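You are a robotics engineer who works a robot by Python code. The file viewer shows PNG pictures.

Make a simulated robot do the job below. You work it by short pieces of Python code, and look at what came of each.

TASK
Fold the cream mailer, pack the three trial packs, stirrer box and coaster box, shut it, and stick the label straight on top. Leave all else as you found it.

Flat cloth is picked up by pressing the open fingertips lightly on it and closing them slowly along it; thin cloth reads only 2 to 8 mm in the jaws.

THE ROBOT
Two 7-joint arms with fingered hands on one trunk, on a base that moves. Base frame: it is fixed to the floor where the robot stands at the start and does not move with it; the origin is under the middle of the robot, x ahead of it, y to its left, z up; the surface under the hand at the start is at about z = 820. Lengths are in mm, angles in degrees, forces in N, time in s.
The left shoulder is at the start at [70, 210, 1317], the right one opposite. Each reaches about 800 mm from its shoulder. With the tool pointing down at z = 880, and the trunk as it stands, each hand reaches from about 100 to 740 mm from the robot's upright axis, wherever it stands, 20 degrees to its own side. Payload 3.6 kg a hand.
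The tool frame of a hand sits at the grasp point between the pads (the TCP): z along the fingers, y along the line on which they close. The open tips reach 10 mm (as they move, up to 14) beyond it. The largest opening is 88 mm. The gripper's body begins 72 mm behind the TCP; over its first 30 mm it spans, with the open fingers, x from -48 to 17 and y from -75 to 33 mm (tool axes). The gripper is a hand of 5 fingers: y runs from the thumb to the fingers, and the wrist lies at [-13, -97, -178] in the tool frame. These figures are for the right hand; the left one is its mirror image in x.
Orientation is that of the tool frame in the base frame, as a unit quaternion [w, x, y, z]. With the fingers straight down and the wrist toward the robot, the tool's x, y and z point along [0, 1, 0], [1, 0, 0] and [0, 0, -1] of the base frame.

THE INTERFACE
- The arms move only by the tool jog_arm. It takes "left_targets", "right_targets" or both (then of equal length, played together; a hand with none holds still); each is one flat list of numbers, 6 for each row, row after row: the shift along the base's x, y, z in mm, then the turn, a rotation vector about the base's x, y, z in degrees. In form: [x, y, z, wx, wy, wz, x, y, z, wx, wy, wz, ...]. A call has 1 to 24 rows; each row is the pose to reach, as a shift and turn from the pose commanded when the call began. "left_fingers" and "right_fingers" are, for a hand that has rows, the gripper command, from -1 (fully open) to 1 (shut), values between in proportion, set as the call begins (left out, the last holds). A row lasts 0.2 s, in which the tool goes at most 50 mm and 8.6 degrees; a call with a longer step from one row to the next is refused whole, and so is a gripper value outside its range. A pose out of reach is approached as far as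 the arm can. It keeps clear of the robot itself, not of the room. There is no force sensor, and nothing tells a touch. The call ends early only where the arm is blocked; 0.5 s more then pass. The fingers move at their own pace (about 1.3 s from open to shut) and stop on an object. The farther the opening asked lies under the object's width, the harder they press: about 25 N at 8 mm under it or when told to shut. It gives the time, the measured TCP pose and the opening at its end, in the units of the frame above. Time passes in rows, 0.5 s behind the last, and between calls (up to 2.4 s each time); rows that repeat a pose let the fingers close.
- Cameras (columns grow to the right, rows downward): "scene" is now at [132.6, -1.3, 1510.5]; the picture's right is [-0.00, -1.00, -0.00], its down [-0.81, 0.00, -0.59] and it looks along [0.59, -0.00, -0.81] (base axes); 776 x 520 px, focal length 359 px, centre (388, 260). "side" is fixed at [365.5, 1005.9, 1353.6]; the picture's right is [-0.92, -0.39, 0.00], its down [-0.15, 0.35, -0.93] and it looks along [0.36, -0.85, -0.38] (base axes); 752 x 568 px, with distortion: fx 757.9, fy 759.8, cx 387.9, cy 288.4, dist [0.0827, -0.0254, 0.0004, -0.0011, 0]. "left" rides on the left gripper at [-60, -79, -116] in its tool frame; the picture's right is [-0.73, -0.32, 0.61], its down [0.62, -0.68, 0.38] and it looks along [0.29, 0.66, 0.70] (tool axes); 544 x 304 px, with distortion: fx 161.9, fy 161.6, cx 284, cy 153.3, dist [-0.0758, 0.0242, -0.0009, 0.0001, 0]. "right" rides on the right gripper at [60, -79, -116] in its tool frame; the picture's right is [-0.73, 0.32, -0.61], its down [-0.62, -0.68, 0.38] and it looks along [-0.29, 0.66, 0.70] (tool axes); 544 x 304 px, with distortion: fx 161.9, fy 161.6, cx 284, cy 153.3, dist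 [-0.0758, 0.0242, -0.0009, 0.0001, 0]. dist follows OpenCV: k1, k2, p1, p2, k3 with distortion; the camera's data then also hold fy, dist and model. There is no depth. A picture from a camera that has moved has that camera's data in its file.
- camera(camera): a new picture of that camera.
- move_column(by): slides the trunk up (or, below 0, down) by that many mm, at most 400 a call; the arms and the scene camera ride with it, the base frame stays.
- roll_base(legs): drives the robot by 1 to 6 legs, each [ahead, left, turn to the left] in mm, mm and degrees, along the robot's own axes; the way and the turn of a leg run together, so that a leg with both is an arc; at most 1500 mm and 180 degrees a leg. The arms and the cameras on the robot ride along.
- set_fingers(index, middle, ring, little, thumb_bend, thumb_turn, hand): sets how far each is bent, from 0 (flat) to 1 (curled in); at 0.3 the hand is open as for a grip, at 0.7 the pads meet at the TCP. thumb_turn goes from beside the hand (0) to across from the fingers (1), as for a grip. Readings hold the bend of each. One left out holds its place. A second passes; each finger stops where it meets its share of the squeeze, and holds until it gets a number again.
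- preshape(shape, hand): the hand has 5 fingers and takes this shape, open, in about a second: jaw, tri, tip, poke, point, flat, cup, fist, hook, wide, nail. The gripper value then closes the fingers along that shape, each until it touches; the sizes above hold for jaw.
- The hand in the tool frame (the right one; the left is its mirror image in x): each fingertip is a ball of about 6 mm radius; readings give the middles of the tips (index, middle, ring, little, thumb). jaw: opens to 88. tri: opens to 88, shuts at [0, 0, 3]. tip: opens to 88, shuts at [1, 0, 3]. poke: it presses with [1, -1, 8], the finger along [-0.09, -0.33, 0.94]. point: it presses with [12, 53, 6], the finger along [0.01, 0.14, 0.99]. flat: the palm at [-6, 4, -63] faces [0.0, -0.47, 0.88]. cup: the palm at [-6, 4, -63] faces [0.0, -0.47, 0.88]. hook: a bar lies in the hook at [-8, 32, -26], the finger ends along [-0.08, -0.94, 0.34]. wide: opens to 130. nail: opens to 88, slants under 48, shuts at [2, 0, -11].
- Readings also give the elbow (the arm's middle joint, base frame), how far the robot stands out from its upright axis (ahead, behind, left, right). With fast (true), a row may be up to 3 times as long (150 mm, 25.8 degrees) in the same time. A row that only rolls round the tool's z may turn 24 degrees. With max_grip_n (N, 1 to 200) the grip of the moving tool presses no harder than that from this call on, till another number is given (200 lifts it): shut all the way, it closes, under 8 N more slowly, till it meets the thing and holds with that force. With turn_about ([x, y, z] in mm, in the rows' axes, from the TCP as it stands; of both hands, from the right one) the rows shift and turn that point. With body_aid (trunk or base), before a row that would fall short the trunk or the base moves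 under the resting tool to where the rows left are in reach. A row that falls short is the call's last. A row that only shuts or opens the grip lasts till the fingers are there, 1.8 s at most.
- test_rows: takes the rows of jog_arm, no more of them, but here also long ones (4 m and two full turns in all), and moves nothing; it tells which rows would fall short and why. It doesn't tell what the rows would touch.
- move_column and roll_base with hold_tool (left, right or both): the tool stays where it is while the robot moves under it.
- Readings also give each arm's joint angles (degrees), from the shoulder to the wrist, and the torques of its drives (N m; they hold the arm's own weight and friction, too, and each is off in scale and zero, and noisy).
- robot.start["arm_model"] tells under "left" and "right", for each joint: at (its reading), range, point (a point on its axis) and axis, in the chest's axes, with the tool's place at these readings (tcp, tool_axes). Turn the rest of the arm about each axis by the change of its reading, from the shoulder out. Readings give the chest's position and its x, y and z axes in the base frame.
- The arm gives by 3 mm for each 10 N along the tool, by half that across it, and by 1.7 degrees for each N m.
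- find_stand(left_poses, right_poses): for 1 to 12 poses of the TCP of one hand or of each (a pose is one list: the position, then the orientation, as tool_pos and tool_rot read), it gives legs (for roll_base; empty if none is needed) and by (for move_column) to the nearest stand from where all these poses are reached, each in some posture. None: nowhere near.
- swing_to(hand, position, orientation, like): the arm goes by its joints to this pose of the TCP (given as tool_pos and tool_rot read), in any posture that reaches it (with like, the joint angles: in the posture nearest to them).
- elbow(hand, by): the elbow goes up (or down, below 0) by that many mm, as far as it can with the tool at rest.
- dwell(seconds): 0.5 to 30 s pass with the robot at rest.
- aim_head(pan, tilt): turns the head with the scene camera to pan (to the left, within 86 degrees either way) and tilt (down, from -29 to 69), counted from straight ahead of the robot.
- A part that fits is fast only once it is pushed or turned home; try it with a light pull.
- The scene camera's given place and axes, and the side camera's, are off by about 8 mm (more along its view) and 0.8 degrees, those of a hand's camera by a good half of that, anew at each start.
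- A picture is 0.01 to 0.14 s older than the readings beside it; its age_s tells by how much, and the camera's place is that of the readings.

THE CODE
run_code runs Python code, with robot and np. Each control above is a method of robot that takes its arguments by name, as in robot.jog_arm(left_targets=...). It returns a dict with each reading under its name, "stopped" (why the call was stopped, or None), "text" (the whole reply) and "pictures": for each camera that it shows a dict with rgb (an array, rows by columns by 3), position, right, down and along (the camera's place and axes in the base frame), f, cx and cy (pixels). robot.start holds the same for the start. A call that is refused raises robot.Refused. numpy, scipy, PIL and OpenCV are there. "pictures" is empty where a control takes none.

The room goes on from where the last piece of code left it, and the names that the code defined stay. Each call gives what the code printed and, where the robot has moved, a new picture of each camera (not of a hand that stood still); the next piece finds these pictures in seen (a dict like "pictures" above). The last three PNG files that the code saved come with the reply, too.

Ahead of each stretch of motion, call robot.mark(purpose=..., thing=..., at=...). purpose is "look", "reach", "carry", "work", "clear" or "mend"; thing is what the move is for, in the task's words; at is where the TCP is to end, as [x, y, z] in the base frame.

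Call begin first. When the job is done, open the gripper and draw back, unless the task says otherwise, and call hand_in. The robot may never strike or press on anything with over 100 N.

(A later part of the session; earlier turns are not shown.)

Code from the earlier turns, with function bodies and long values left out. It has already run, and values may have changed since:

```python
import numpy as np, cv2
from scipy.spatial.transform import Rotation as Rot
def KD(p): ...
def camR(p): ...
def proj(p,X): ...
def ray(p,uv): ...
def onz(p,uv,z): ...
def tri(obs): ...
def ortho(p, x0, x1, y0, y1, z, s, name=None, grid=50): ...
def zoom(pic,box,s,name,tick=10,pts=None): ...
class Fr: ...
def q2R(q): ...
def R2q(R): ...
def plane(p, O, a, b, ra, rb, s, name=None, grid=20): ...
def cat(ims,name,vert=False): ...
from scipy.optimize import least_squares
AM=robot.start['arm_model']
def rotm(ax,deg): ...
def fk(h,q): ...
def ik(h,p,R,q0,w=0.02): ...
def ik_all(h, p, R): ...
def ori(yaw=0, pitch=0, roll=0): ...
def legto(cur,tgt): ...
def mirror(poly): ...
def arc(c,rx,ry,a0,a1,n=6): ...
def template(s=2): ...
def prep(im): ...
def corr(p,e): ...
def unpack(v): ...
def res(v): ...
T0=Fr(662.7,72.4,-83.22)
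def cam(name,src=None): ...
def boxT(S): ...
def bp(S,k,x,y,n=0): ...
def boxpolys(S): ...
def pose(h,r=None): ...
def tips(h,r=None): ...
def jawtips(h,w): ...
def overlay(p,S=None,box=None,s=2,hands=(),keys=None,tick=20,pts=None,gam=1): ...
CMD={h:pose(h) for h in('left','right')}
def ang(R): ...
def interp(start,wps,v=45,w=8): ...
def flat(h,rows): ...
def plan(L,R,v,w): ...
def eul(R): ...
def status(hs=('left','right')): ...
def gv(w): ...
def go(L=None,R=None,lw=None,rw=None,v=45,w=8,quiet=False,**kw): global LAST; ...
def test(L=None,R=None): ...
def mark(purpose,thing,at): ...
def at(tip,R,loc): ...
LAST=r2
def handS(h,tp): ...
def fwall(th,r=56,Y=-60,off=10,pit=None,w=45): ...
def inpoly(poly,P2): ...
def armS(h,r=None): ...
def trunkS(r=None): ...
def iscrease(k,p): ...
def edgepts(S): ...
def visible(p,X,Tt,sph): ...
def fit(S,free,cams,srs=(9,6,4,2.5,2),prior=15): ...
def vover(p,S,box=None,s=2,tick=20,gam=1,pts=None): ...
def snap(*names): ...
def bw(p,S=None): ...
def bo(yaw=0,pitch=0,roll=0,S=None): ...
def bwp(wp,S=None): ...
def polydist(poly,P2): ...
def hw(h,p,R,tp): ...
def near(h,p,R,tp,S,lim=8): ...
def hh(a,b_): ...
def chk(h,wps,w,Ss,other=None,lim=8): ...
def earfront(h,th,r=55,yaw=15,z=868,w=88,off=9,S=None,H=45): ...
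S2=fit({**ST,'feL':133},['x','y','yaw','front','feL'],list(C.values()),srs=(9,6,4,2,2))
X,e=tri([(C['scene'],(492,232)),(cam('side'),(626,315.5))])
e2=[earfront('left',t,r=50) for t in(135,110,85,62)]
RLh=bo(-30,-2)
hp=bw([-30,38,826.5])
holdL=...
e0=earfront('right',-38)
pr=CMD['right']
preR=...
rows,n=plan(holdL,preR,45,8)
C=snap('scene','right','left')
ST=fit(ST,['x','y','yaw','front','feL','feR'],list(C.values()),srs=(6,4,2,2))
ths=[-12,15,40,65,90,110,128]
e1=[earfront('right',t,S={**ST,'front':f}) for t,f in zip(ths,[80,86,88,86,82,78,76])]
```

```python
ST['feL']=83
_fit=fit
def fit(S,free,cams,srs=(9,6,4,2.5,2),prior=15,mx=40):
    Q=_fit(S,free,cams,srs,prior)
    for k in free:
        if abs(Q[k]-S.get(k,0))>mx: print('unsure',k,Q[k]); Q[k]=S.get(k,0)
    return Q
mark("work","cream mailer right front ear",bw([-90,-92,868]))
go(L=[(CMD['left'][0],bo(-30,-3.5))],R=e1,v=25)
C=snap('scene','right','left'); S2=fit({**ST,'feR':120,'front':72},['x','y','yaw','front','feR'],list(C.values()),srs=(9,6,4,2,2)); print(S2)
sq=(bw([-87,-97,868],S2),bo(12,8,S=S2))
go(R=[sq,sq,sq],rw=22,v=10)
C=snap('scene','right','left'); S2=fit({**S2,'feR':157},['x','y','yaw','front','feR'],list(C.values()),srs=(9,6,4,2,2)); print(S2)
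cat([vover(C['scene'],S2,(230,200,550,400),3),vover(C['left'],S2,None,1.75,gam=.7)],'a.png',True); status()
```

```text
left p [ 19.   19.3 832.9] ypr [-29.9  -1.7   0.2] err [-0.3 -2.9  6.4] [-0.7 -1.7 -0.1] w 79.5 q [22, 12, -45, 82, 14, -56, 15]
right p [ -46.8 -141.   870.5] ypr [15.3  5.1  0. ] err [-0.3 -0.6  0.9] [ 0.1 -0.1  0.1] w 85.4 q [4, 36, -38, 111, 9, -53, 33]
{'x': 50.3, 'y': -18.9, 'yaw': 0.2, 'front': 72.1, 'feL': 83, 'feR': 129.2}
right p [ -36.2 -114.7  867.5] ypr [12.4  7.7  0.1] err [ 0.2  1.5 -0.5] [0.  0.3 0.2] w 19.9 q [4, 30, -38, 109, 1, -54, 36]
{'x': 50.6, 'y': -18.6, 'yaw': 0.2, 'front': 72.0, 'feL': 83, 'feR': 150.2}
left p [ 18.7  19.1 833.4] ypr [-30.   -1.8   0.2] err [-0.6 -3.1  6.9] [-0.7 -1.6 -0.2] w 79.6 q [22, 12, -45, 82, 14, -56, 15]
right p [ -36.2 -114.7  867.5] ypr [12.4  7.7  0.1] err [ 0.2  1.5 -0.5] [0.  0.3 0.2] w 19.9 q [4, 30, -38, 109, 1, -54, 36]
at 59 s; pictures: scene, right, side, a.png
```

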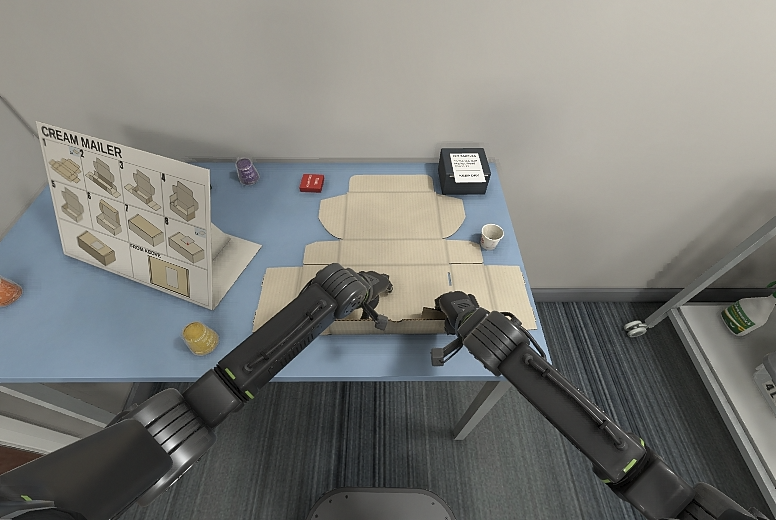

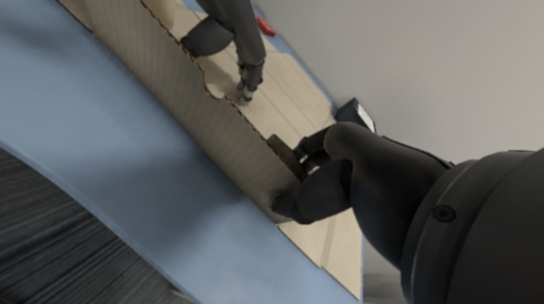

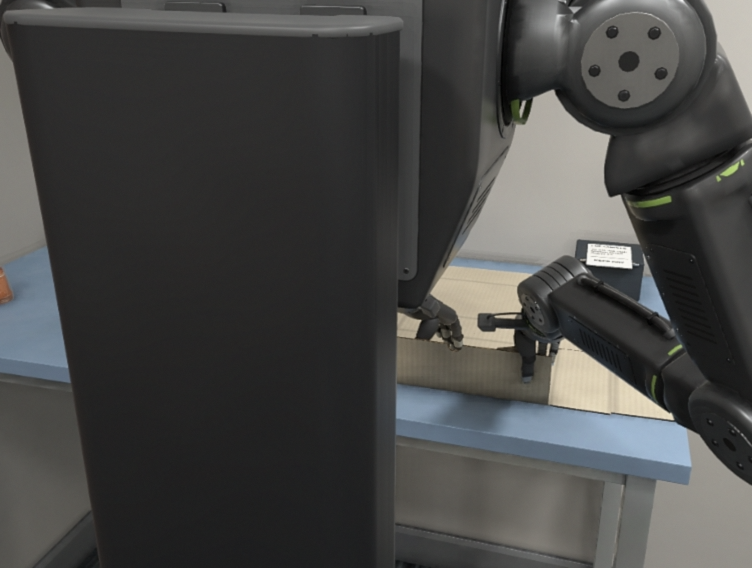

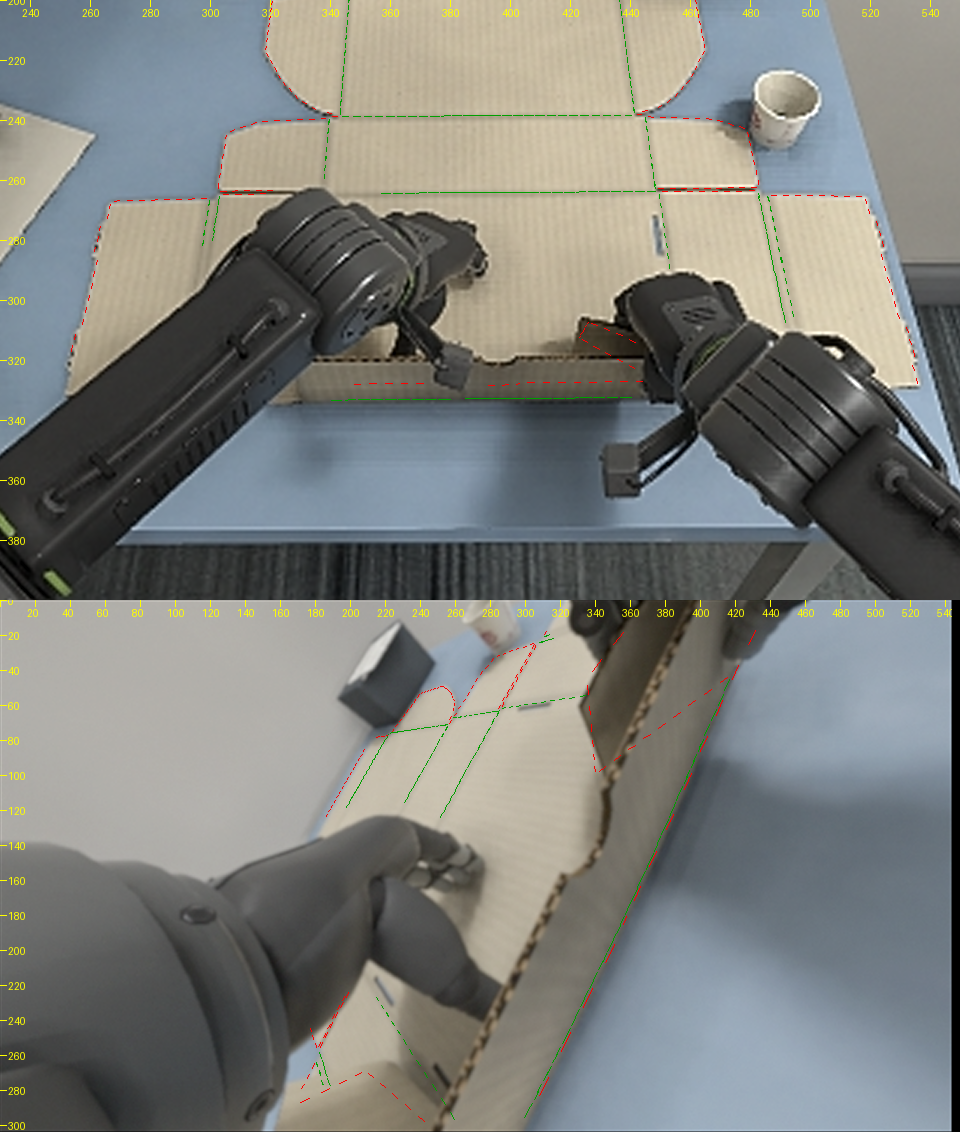

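```python
S2=fit({**S2,'feR':160,'front':89},['x','y','yaw','front','feR'],list(C.values()),srs=(6,4,2,2)); print(S2)
ST={**S2,'front':78}
e2=[earfront('right',t,r=50) for t in(125,100,78,60)]
mark("clear","cream mailer right front ear",e2[-1][0])
go(R=e2,rw=88,v=20)
C=snap('scene','right','left'); ST=fit({**ST,'feR':84},['x','y','yaw','front','feR'],list(C.values()),srs=(9,6,4,2,2)); print(ST)
cat([vover(C['scene'],ST,(230,200,550,400),3),vover(C['right'],ST,None,1.75,gam=.7)],'a.png',True); status()
```

```text
{'x': 50.4, 'y': -19.3, 'yaw': 0.3, 'front': 84.8, 'feL': 83, 'feR': 157.9}
right p [ -54.6 -200.4  870.8] ypr [15.4  5.   0.1] err [-0.6  0.1  1.2] [ 0.1 -0.   0.1] w 80.4 q [1, 46, -35, 112, 16, -46, 32]
{'x': 50.4, 'y': -19.0, 'yaw': 0.3, 'front': 71.3, 'feL': 83, 'feR': 84.1}
left p [ 18.8  18.5 833.7] ypr [-30.   -1.8   0.2] err [-0.5 -3.7  7.2] [-0.7 -1.6 -0.2] w 79.6 q [22, 12, -45, 82, 14, -56, 15]
right p [ -54.6 -200.4  870.8] ypr [15.4  5.   0.1] err [-0.6  0.1  1.2] [ 0.1 -0.   0.1] w 80.4 q [1, 46, -35, 112, 16, -46, 32]
at 62 s; pictures: scene, right, side, a.png
```

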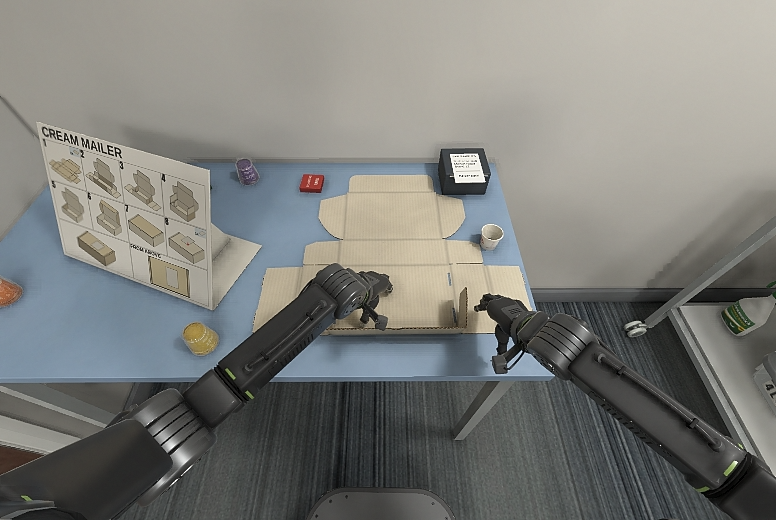

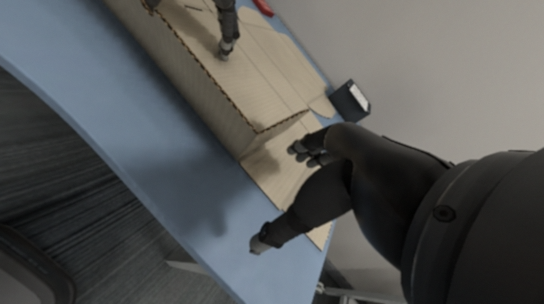

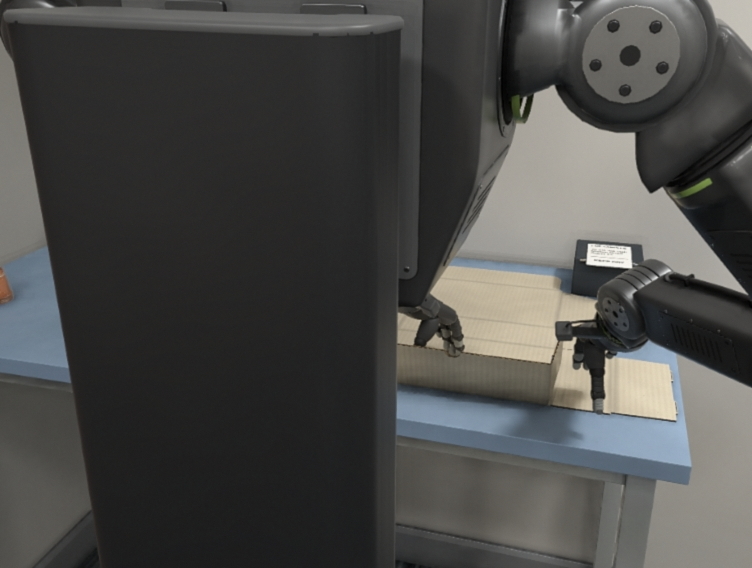

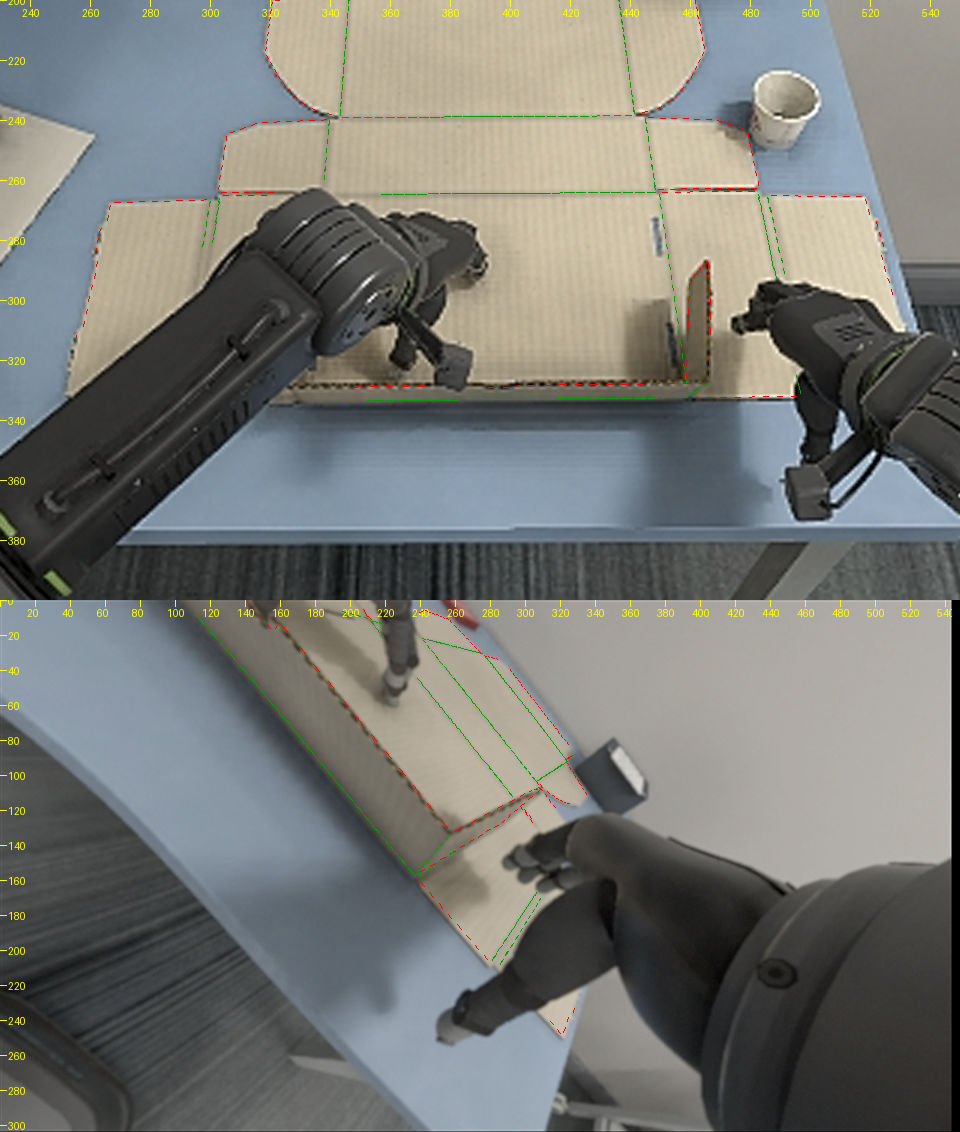

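```python
sc=cam('scene')
print('leg foot',onz(sc,[(459,438)],0),'table corner',onz(sc,[(554,376),(0,379),(493,162)],820)); print('base',onz(sc,[(385,489),(310,515),(455,515),(430,492)],200))
def reach(h,p,R,stand,zc,q0=None):
    F=Fr(*stand); pl=F.l(p)-[2,-3,zc]; Rl=F.R.T@R
    rg=np.array(AM[h]['range']); best=None
    for q in ([q0] if q0 is not None else [[10,30,-40,100,0,-55,20],[45,35,-70,70,80,-50,-50],[0,40,-50,110,-60,-40,80]]):
        def f(q):
            a,b_,_,_=fk(h,q); n=(q-rg.mean(1))/(np.diff(rg,axis=1)[:,0]/2)
            return np.r_[a-pl,3*np.degrees(Rot.from_matrix(b_@Rl.T).as_rotvec()),3*n**3]
        s=least_squares(f,np.clip(q,rg[:,0]+1,rg[:,1]-1),bounds=(rg[:,0],rg[:,1]),max_nfev=40,xtol=1e-4,ftol=1e-4)
        if best is None or s.cost<best.cost: best=s
    q=best.x; m=np.minimum(q-rg[:,0],rg[:,1]-q).min(); e=np.linalg.norm(best.fun[:6])
    return (m if e<1.5 else -e),np.round(q).astype(int).tolist()
FT=np.array([25,88,-16.])
kp=[('right',at([75,-270,835],ori(70,20),FT),ori(70,20)),('right',at([137,-90,832],ori(70,20),FT),ori(70,20)),('right',at([1,-90,953],ori(75,15),FT),ori(75,15)),('right',at([-35,-95,869],ori(80,15),FT),ori(80,15)),
    ('left',at([-154,45,822],ori(-30,14),[0,-50,1]),ori(-30,14)),('left',at([-154,45,830],ori(-30,-3),[0,-50,1]),ori(-30,-3)),('left',np.array([-60,255,826.]),ori(-15,-3))]
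for stand in [(-486,19,-1),(-440,0,0),(-440,-80,12),(-420,-120,20),(-450,-160,25)]:
    for zc in(1316,1230):
        o=[reach(h,p,R,stand,zc) for h,p,R in kp]; print(stand,zc,[round(a[0]) for a in o],o[1][1],o[5][1])
```

```text
leg foot [[ -87.88 -281.15    0.  ]] table corner [[-126.47 -322.28  820.  ]
 [-124.8   728.75  820.  ]
 [ 513.54 -322.6   820.  ]]
base [[-263.76    2.21  200.  ]
 [-326.76  224.29  200.  ]
 [-330.77 -205.    200.  ]
 [-272.75 -135.37  200.  ]]
(-486, 19, -1) 1316 [-47, -42, 40, 36, 37, 20, 40] [50, 14, -67, 11, -40, 51, 62] [26, 28, -76, 104, 6, -61, 51]
(-486, 19, -1) 1230 [-16, -8, 39, 38, 20, 14, 26] [58, 16, -87, 12, -25, 61, 69] [60, 31, -104, 119, 19, -67, 76]
(-440, 0, 0) 1316 [-20, -13, 48, 44, 31, 19, 34] [48, 15, -75, 12, -30, 56, 60] [6, 28, -60, 112, -1, -62, 37]
(-440, 0, 0) 1230 [16, 34, 35, 45, 14, 9, 19] [50, 34, -76, 49, -40, 47, 82] [54, 35, -103, 127, 12, -72, 76]
(-440, -80, 12) 1316 [26, 39, 37, 50, 32, 27, 47] [37, 32, -65, 41, -37, 41, 71] [23, 35, -75, 110, 11, -54, 37]
(-440, -80, 12) 1230 [34, 50, 25, 33, 16, 19, 32] [42, 47, -71, 69, -44, 31, 91] [49, 40, -95, 125, 19, -62, 55]
(-420, -120, 20) 1316 [38, 53, 28, 41, 33, 31, 46] [26, 42, -58, 60, -38, 28, 75] [25, 36, -76, 110, 17, -50, 28]
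(-420, -120, 20) 1230 [45, 61, 15, 25, 17, 19, 38] [37, 57, -74, 83, -35, 18, 88] [47, 41, -92, 125, 23, -58, 44]
(-450, -160, 25) 1316 [41, 53, 31, 44, 41, 35, 44] [28, 41, -60, 55, -32, 27, 74] [32, 33, -77, 101, 29, -46, 17]
(-450, -160, 25) 1230 [49, 65, 18, 27, 25, 28, 39] [39, 56, -75, 79, -31, 16, 87] [51, 38, -89, 116, 35, -52, 31]
at 62 s; pictures: none, as the robot has not moved
```

```python
def stand():
    x,y,h=LAST['robot x, y, heading']; p=T0.l([x,y,0]); return (p[0],p[1],h-T0.h)
def rollto(X,Y,H,hold=None,via=()):
    global LAST
    s0_=stand(); cur=s0_; legs=[]
    for t in list(via)+[(X,Y,H)]: legs.append([round(v,1) for v in legto(cur,t)]); cur=t
    LAST=robot.roll_base(legs=legs,**({'hold_tool':hold} if hold else {})); s1=stand()
    print('stand',np.round(s1,1),LAST['stopped'])
    for h in('left','right'):
        if hold in(h,'both'): continue
        CMD[h]=pose(h)
def ride(wp,a,b_):
    A,Bf=Fr(*a),Fr(*b_); return (A.w(Bf.l(wp[0])),A.R@Bf.R.T@wp[1])
ST['front']=72
ST2=(-450,-120,18)
preA=(at([70,-290,905],ori(70,20),FT),ori(70,20)); w0=ride(preA,stand(),ST2); print(w0[0],eul(w0[1]))
pl=CMD['left']; dragL=[(pl[0]+[-40,16,0],pl[1]),(pl[0]+[-128,24,0],pl[1])]
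outR=[(CMD['right'][0]+[-10,-50,25],ori(25,8)),w0]
mark("work","cream mailer",dragL[-1][0])
go(L=[(*x,22) for x in dragL],R=outR)
LAST=robot.preshape(shape='flat',hand='right'); print(LAST['right_fingertips'],LAST['right_bend'])
C=snap('scene','right','left'); ST=fit({**ST,'x':-78,'y':5},['x','y','yaw','front','feR'],list(C.values()),srs=(12,9,6,4,2,2)); print(ST)
cat([vover(C['scene'],ST,(230,200,600,440),3),vover(C['right'],ST,None,1.75,gam=.7)],'a.png',True); print(tips('left').round(1))
```

```text
[ -79.72 -390.37  859.87] [50.52 20.    0.  ]
left p [-103.8   43.7  833.9] ypr [-29.7  -2.    0.4] err [ 4.9 -2.6  7.4] [-0.4 -1.5  0.1] w 80.9 q [3, 22, -46, 108, 3, -60, 24]
right p [ -80.4 -389.2  861. ] ypr [50.5 20.1  0.2] err [-0.7  1.1  1.1] [0.2 0.1 0. ] w 86.5 q [36, 72, -87, 72, 4, 41, 49]
[[8.7, 77.0, -16.3], [-9.0, 87.0, -14.2], [-26.9, 78.5, -14.8], [-45.2, 59.2, -25.2], [42.0, 42.7, -37.3]] [0.03, 0.02, 0.04, 0.07, 0.33, 0.11]
{'x': -59.4, 'y': 1.7, 'yaw': 5.2, 'front': 71.5, 'feL': 83, 'feR': 82.6}
[[ -62.2   15.6  829.8]
 [ -55.8   27.8  828.7]
 [ -49.2   39.3  832. ]
 [ -43.7   51.4  849.6]
 [-147.8   69.   834.9]]
at 67 s; pictures: scene, right, left, side, a.png
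```

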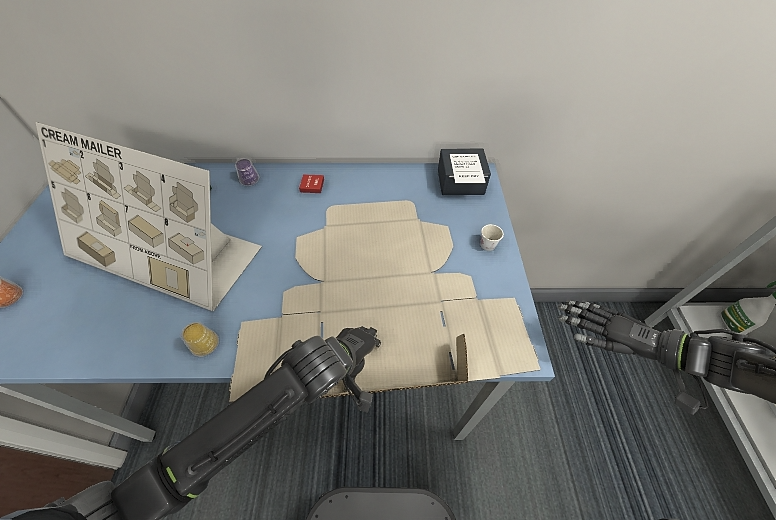

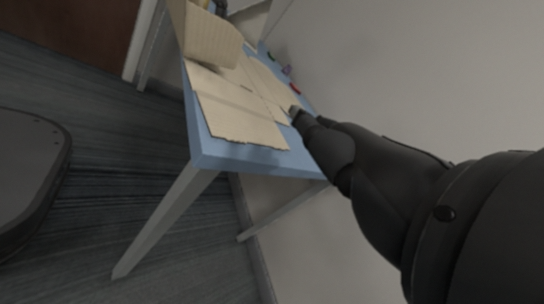

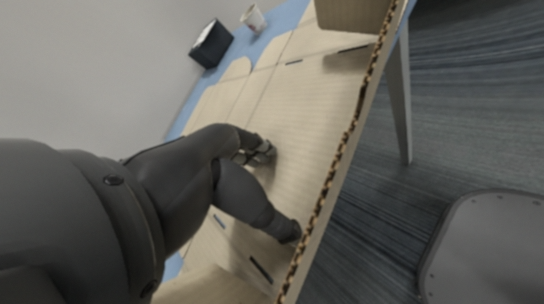

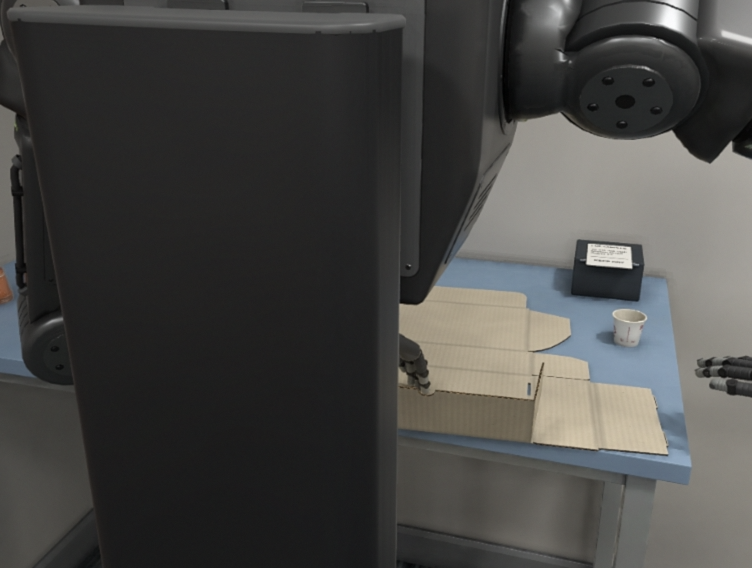

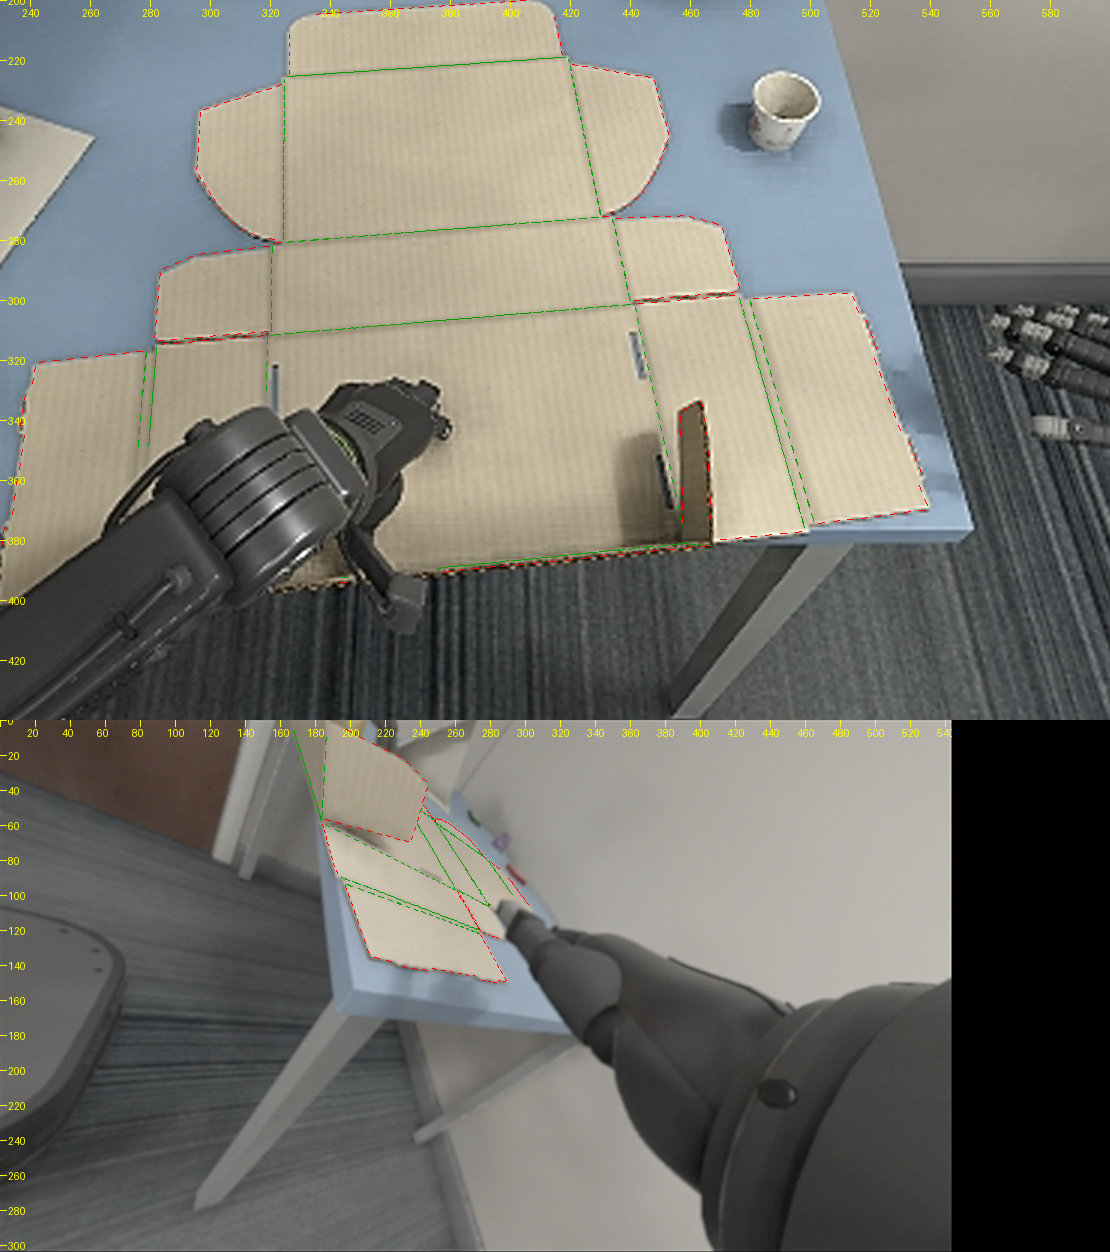

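```python
mark("reach","cream mailer back wall",preA[0])
rollto(*ST2,hold='left'); status()
def about(wp,c,ax,deg,shift=(0,0,0)):
    Rr=rotm(ax,deg); return (np.array(c)+Rr@(wp[0]-np.array(c))+np.array(shift),Rr@wp[1])
flatL=(CMD['left'][0]+[-6,0,0],CMD['left'][1])
tiltL=[about(flatL,[-125,0,820],[0,1,0],-a) for a in(6,12,17)]
print(tiltL[-1][0])
mark("work","cream mailer",tiltL[-1][0])
go(L=tiltL,w=4)
LAST=robot.aim_head(pan=-8,tilt=58)
print(tips('left').round(1))
```

```text
stand [-448.3 -120.4   18. ] None
left p [-103.5   43.6  833.9] ypr [-29.6  -2.    0.5] err [ 5.2 -2.6  7.4] [-0.3 -1.6  0.2] w 85.5 q [10, 31, -51, 106, 24, -53, 5]
right p [  65.3 -371.3  861.1] ypr [69.8 20.2  0.2] err [0. 0. 0.] [0. 0. 0.] w 80.5 q [36, 72, -87, 72, 4, 42, 49]
[-117.05   46.21  829.23]
left p [-111.5   42.2  839.2] ypr [-28.4  12.5   8.6] err [ 5.5 -4.1 10. ] [-0.3 -1.2  0.1] w 85.9 q [-2, 33, -47, 110, 6, -35, 8]
[[ -70.7   14.   846.8]
 [ -65.2   25.7  848. ]
 [ -58.9   37.7  852.7]
 [ -58.6   49.7  871.2]
 [-153.7   68.2  827.7]]
at 74 s; pictures: scene, right, left, side
```

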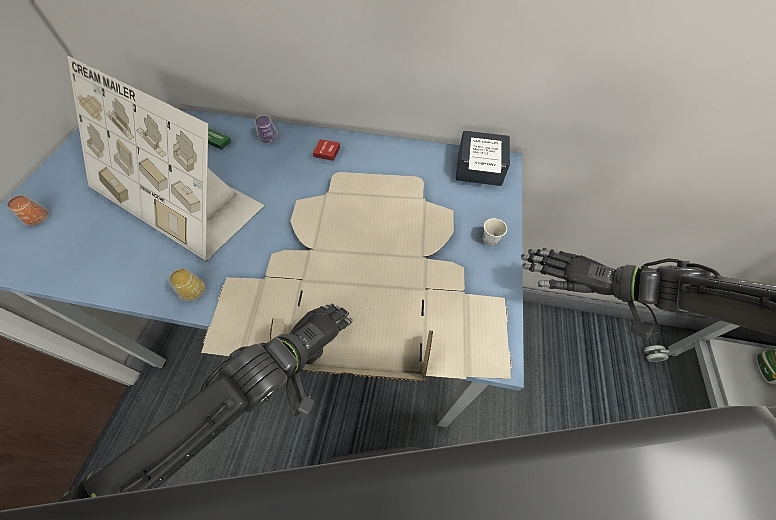

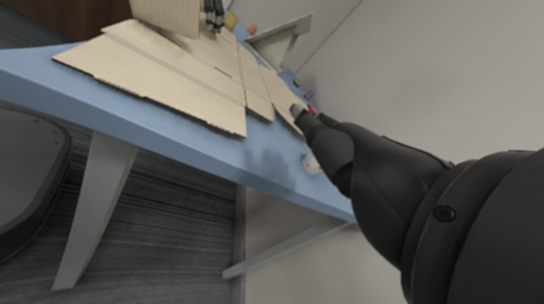

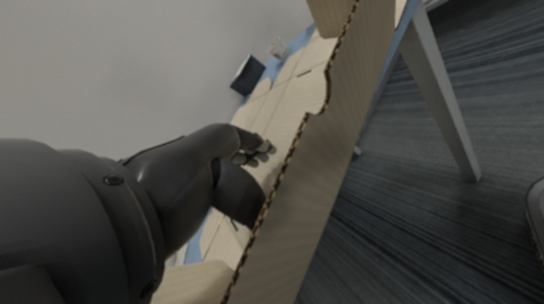

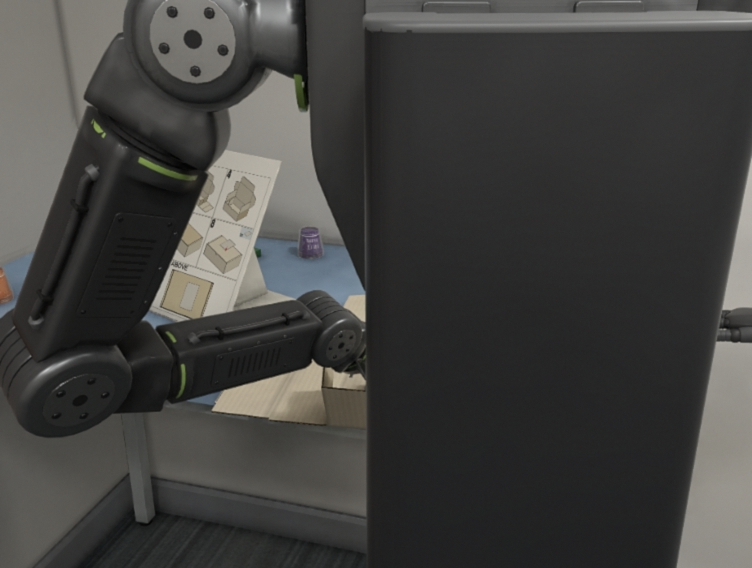

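```python
C={n:cam(n) for n in('scene','right','left','side')}
S2={**ST,'x':-66,'tilt':-13,'z':14,'back':-15,'lid':-3}
S2=fit(S2,['x','y','yaw','tilt','z','back','lid','front'],list(C.values()),srs=(12,9,6,4,2),prior=8); print(S2)
S2=fit(S2,['x','y','yaw','tilt','roll','z','back','lid','front','sideR','wingR','beR','tuck'],list(C.values()),srs=(4,2,2),prior=5); print(S2)
for k,x,y in[('base',87,-130),('back',165,-120),('lid',220,-120),('lid',333,-120),('tuck',405,-100),('wingR',240,-190),('beR',149,-212),('innR',81,-293),('innR',-81,-293),('base',-87,-130)]: print(k,x,y,bp(S2,k,x,y).round(0))
cat([vover(C['scene'],S2,(190,150,560,400),3),vover(C['right'],S2,(40,0,400,200),3,gam=.7)],'a.png',True)
overlay(C['scene'],None,(510,230,700,350),5,hands=('right',)).save('b.png')
```

```text
{'x': -67.2, 'y': -0.4, 'yaw': 6.0, 'front': 73.1, 'feL': 83, 'feR': 82.6, 'tilt': -4.3, 'z': 6.4, 'back': -3.7, 'lid': 1.1}
{'x': -67.1, 'y': -0.3, 'yaw': 5.9, 'front': 73.0, 'feL': 83, 'feR': 82.6, 'tilt': -4.2, 'z': 6.1, 'back': -3.6, 'lid': 1.7, 'roll': -0.3, 'sideR': -0.2, 'wingR': -0.4, 'beR': -0.4, 'tuck': -1.9}
base 87 -130 [  33. -121.  835.]
back 165 -120 [ 109. -103.  835.]
lid 220 -120 [164. -97. 838.]
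lid 333 -120 [276. -86. 842.]
tuck 405 -100 [346. -58. 843.]
wingR 240 -190 [ 191. -165.  838.]
beR 149 -212 [ 103. -196.  835.]
innR 81 -293 [  43. -283.  835.]
innR -81 -293 [-117. -300.  823.]
base -87 -130 [-140. -139.  822.]
at 74 s; pictures: a.png, b.png
```

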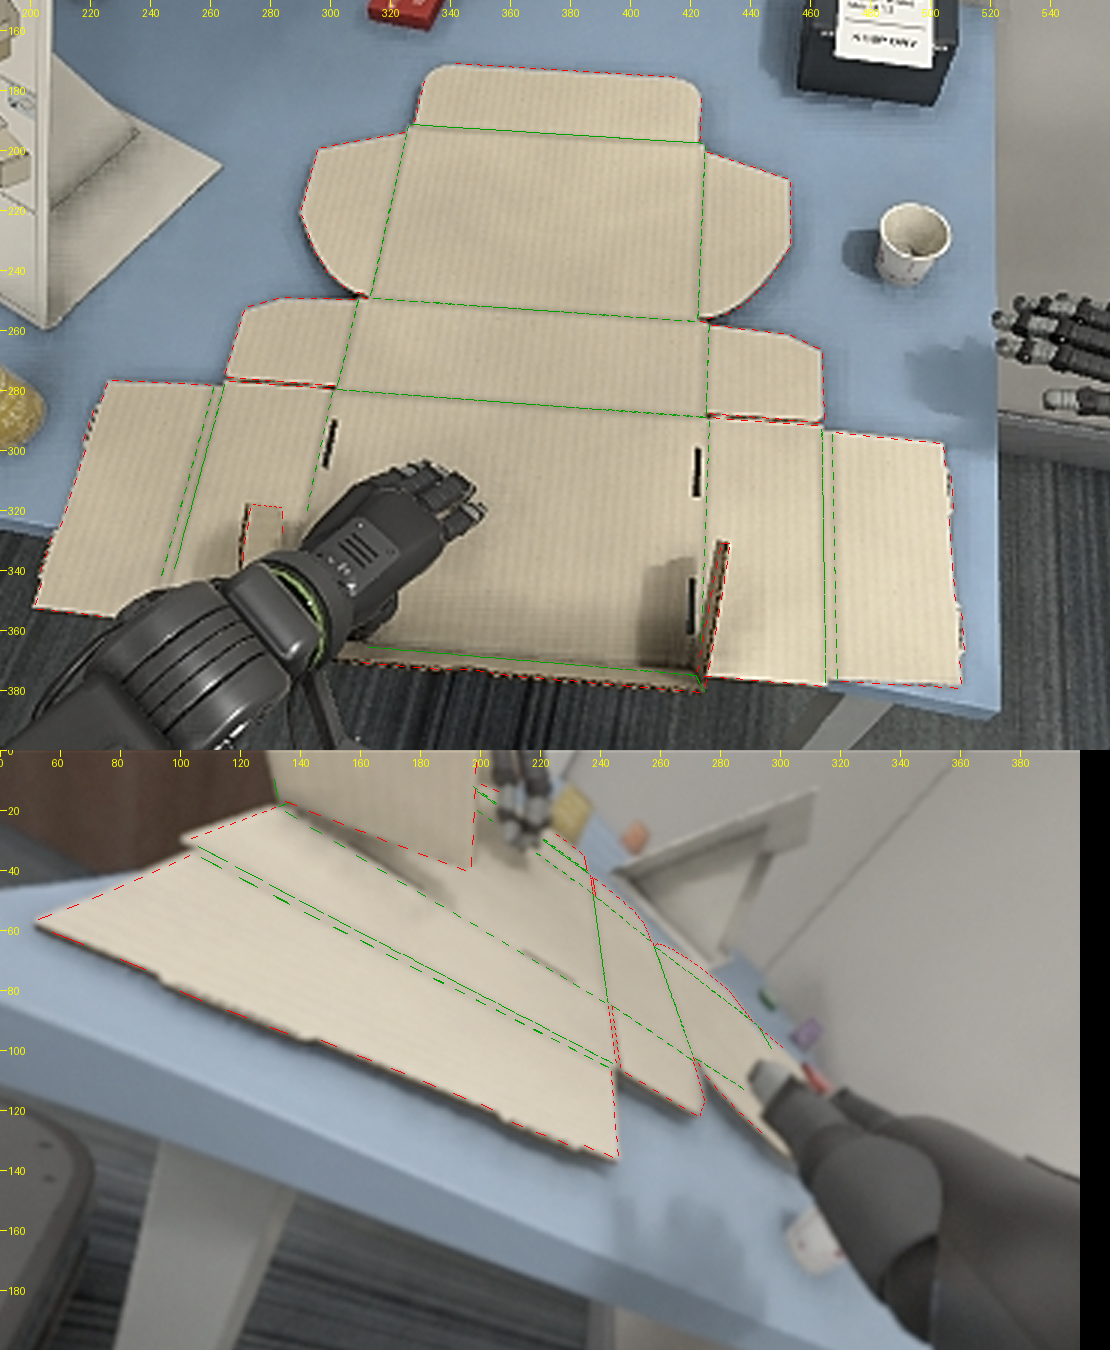

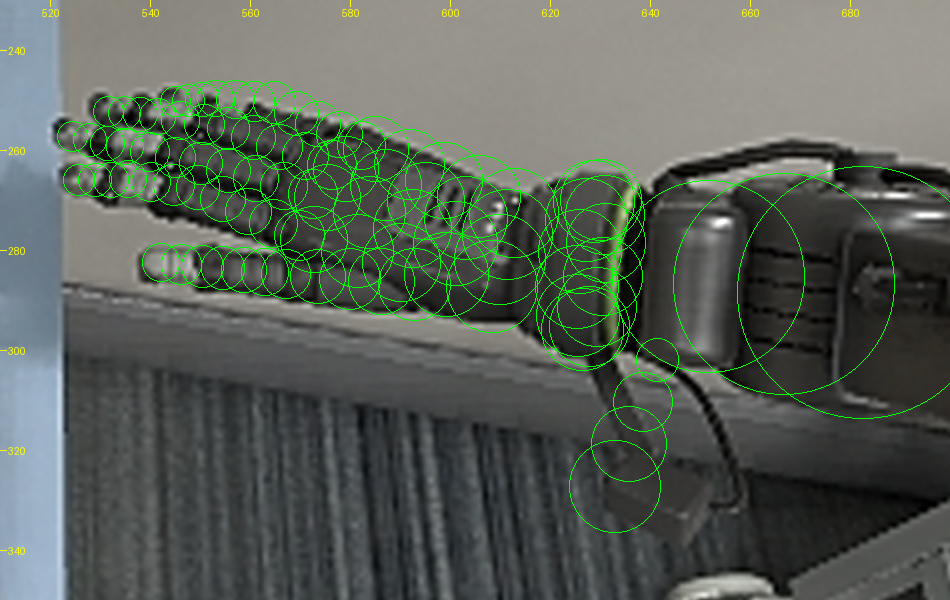

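```python
CMD['left']=(CMD['left'][0]+[5.2,-2.6,7.4],Rot.from_rotvec(np.radians([-0.3,-1.6,0.2])).as_matrix()@CMD['left'][1])
def rollto(X,Y,H,hold=None,via=()):
    global LAST
    cur=stand(); legs=[]
    for t in list(via)+[(X,Y,H)]: legs.append([round(v,1) for v in legto(cur,t)]); cur=t
    LAST=robot.roll_base(legs=legs,**({'hold_tool':hold} if hold else {}))
    print('stand',np.round(stand(),1),LAST['stopped'])
    for h in('left','right'): CMD[h]=pose(h)
t2=about(CMD['left'],tips('left')[4],[0,1,0],-3,(0,0,-6.5))
mark("work","cream mailer",t2[0])
go(L=[t2],v=3)
C=snap('scene','right','left','side')
S2.update(tilt=-14,z=15,back=-4,roll=0)
S2=fit(S2,['x','y','yaw','tilt','z','back','lid'],list(C.values()),srs=(14,9,6,4,2),prior=8); print(S2)
S2=fit(S2,['x','y','yaw','tilt','roll','z','back','lid','front','sideR','wingR','beR','tuck'],list(C.values()),srs=(4,2,2),prior=5); print(S2)
for k,x,y in[('base',87,-130),('back',165,-120),('lid',212,-120),('lid',333,-120),('wingR',240,-190),('beR',149,-212)]: print(k,x,y,bp(S2,k,x,y).round(0))
cat([vover(C['scene'],S2,(190,110,560,400),2.5),vover(C['right'],S2,(40,0,400,200),2.5,gam=.7)],'a.png',True); print(tips('left').round(1))
```

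```text
left p [-112.9   43.3  835.3] ypr [-28.2  15.   10.3] err [-0.5 -0.3  3. ] [ 0.3  0.6 -0.3] w 77.7 q [-4, 32, -46, 109, 2, -31, 8]
{'x': -70.1, 'y': -1.1, 'yaw': 6.4, 'front': 73.0, 'feL': 83, 'feR': 82.6, 'tilt': -16.7, 'z': 23.7, 'back': -6.7, 'lid': 2.4, 'roll': 0, 'sideR': -0.2, 'wingR': -0.4, 'beR': -0.4, 'tuck': -1.9}
{'x': -69.1, 'y': -0.9, 'yaw': 6.5, 'front': 74.4, 'feL': 83, 'feR': 82.6, 'tilt': -16.2, 'z': 20.0, 'back': -5.0, 'lid': 2.0, 'roll': -1.8, 'sideR': -1.3, 'wingR': -1.8, 'beR': -2.0, 'tuck': -2.6}
base 87 -130 [  27. -121.  870.]
back 165 -120 [ 102. -102.  885.]
lid 212 -120 [148. -97. 895.]
lid 333 -120 [265. -84. 923.]
wingR 240 -190 [ 183. -164.  902.]
beR 149 -212 [  97. -195.  881.]
[[ -72.5   14.6  845. ]
 [ -65.9   26.8  847.2]
 [ -61.    38.3  851.6]
 [ -61.6   50.2  870.2]
 [-153.6   66.9  821.5]]
at 76 s; pictures: scene, left, side, a.png
```

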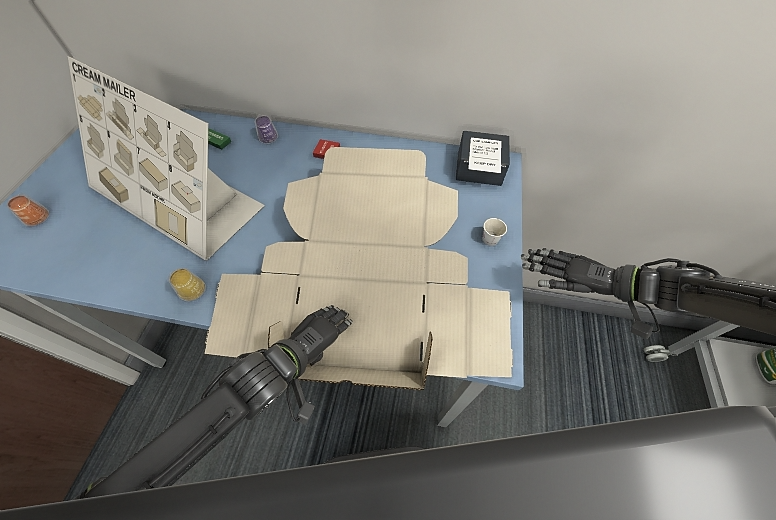

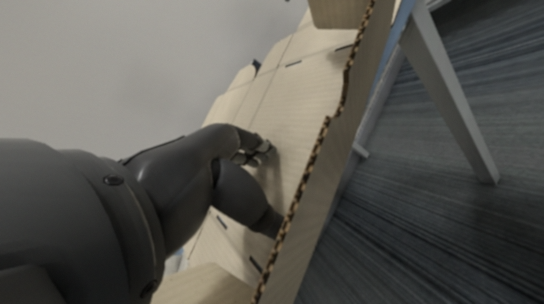

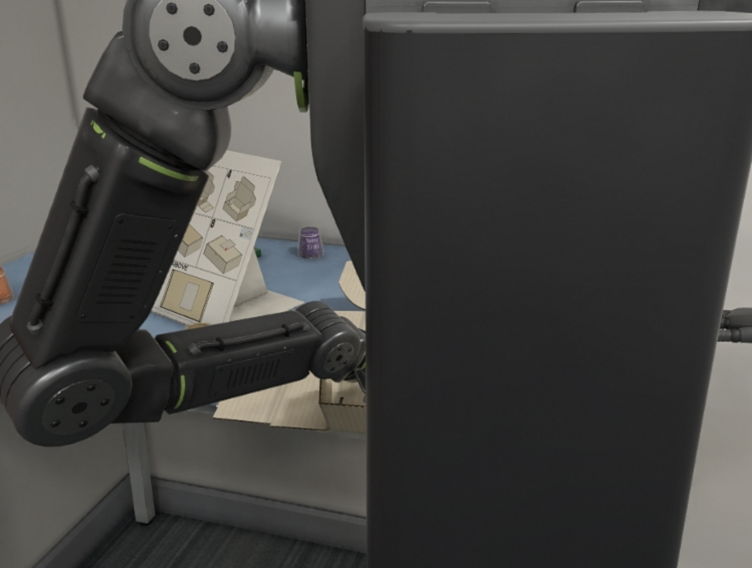

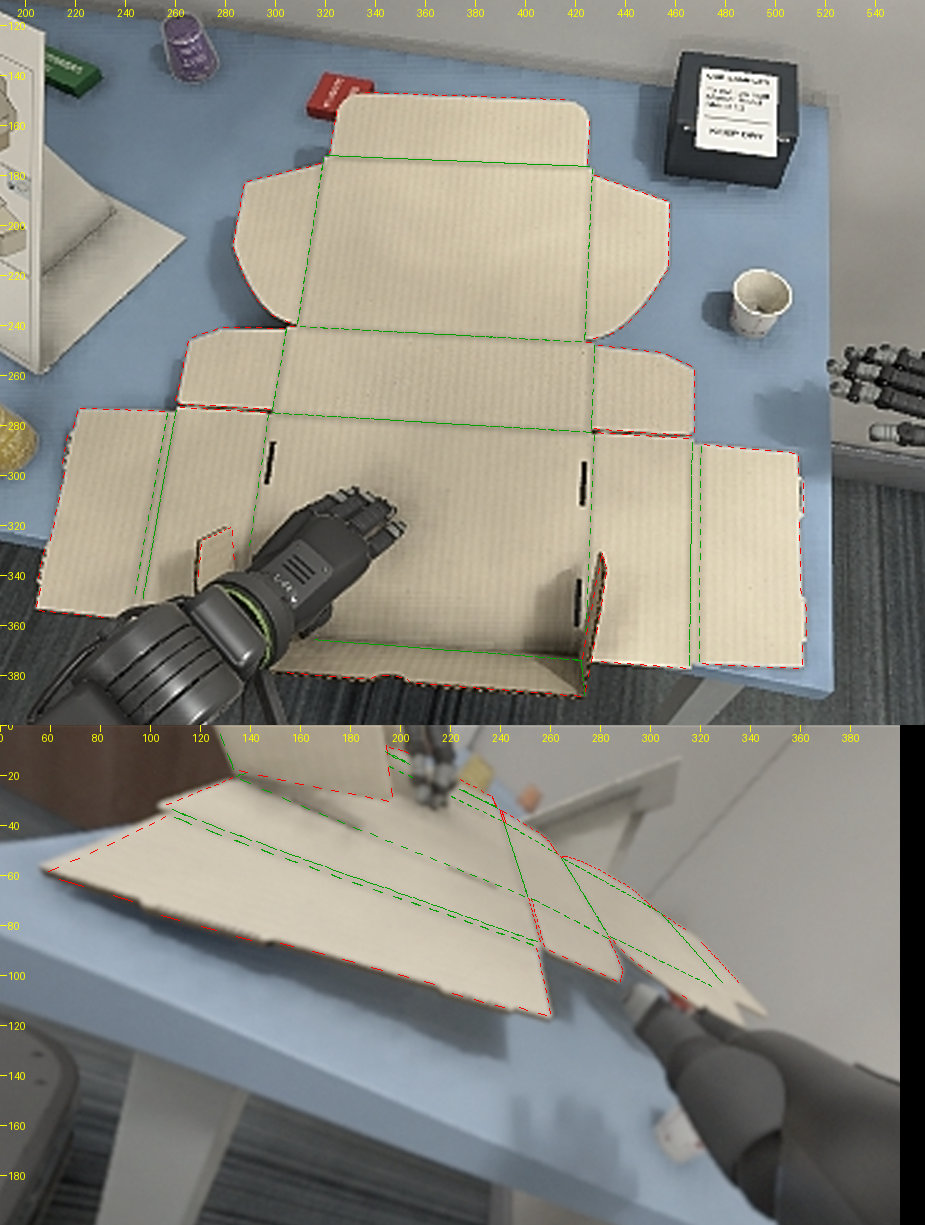

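```python
FL=np.array(LAST['right_fingertips']); TH=FL[4]
Ra=ori(76,16)
under=[(at([62,-300,872],Ra,TH),Ra),(at([78,-235,864],Ra,TH),Ra),(at([112,-160,864],Ra,TH),Ra),(at([146,-80,868],ori(80,17),TH),ori(80,17))]
print(tips('right').round(0))
OBST={'cup':((198,-248),25,868),'yellow':((-53,366),25,873)}
chk('right',interp(CMD['right'],under,25),FL,S2,lim=10)
```

```text
[[  80. -303.  907.]
 [ 100. -301.  907.]
 [ 115. -315.  907.]
 [ 124. -342.  908.]
 [  44. -330.  915.]]
0 [  73 -362  847] [] | hands index/index 335
1 [  80 -352  834] [] | hands index/index 327
2 [  87 -343  820] [] | hands index/index 319
3 [  93 -321  817] [] | hands index/index 303
4 [  98 -299  815] ['cup:little 14'] | hands index/index 289
5 [ 103 -278  812] ['cup:little 9'] | hands index/index 275
6 [ 112 -259  812] ['cup:little 7'] | hands index/index 266
7 [ 120 -240  812] ['beR:thumb-8', 'cup:little 10'] | hands thumb/index 258
8 [ 129 -221  812] ['beR:thumb-7', 'cup:palm 11'] | hands thumb/index 249
9 [ 137 -203  812] ['beR:thumb-10', 'wingR:index-9', 'cup:palm 10'] | hands thumb/index 242
10 [ 147 -182  813] ['wingR:index--0', 'cup:palm 13'] | hands thumb/index 235
11 [ 156 -161  814] ['wingR:index--3', 'cup:palm 16'] | hands thumb/index 230
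12 [ 165 -141  815] ['lid:index-4', 'wingR:palm--10', 'cup:flange 16'] | hands thumb/index 227
13 [ 174 -120  815] ['lid:index-3', 'wingR:palm--14', 'cup:flange 17'] | hands thumb/middle 225
at 76 s; pictures: none, as the robot has not moved
```

```python
Ra=ori(76,18)
under=[(at([58,-300,874],Ra,TH),Ra),(at([72,-235,866],Ra,TH),Ra),(at([108,-165,865],Ra,TH),Ra),(at([144,-82,870],ori(80,19),TH),ori(80,19))]
mark("reach","cream mailer back wall",under[-1][0])
go(R=under,v=30)
C=snap('scene','right','left')
S2=fit(S2,['x','y','yaw','tilt','z','back','lid','wingR'],list(C.values()),srs=(9,6,4,2),prior=8); print(S2)
cat([vover(C['scene'],S2,(190,110,600,400),2.5),vover(C['right'],S2,None,1.8,gam=.7)],'a.png',True); print(tips('right').round(0))
```

```text
right p [ 173.5 -119.   816.4] ypr [80.4 18.9  0.1] err [0.8 1.1 0.1] [-0.1  0.2  0.4] w 80.5 q [52, 18, -94, 14, -10, 53, 64]
{'x': -66.8, 'y': -0.5, 'yaw': 6.9, 'front': 74.4, 'feL': 83, 'feR': 82.6, 'tilt': -17.3, 'z': 19.0, 'back': -5.0, 'lid': 3.4, 'roll': -1.8, 'sideR': -1.3, 'wingR': 0.8, 'beR': -2.0, 'tuck': -2.6}
[[175. -48. 861.]
 [195. -43. 861.]
 [212. -54. 861.]
 [226. -78. 862.]
 [145. -81. 870.]]
at 79 s; pictures: scene, right, side, a.png
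```

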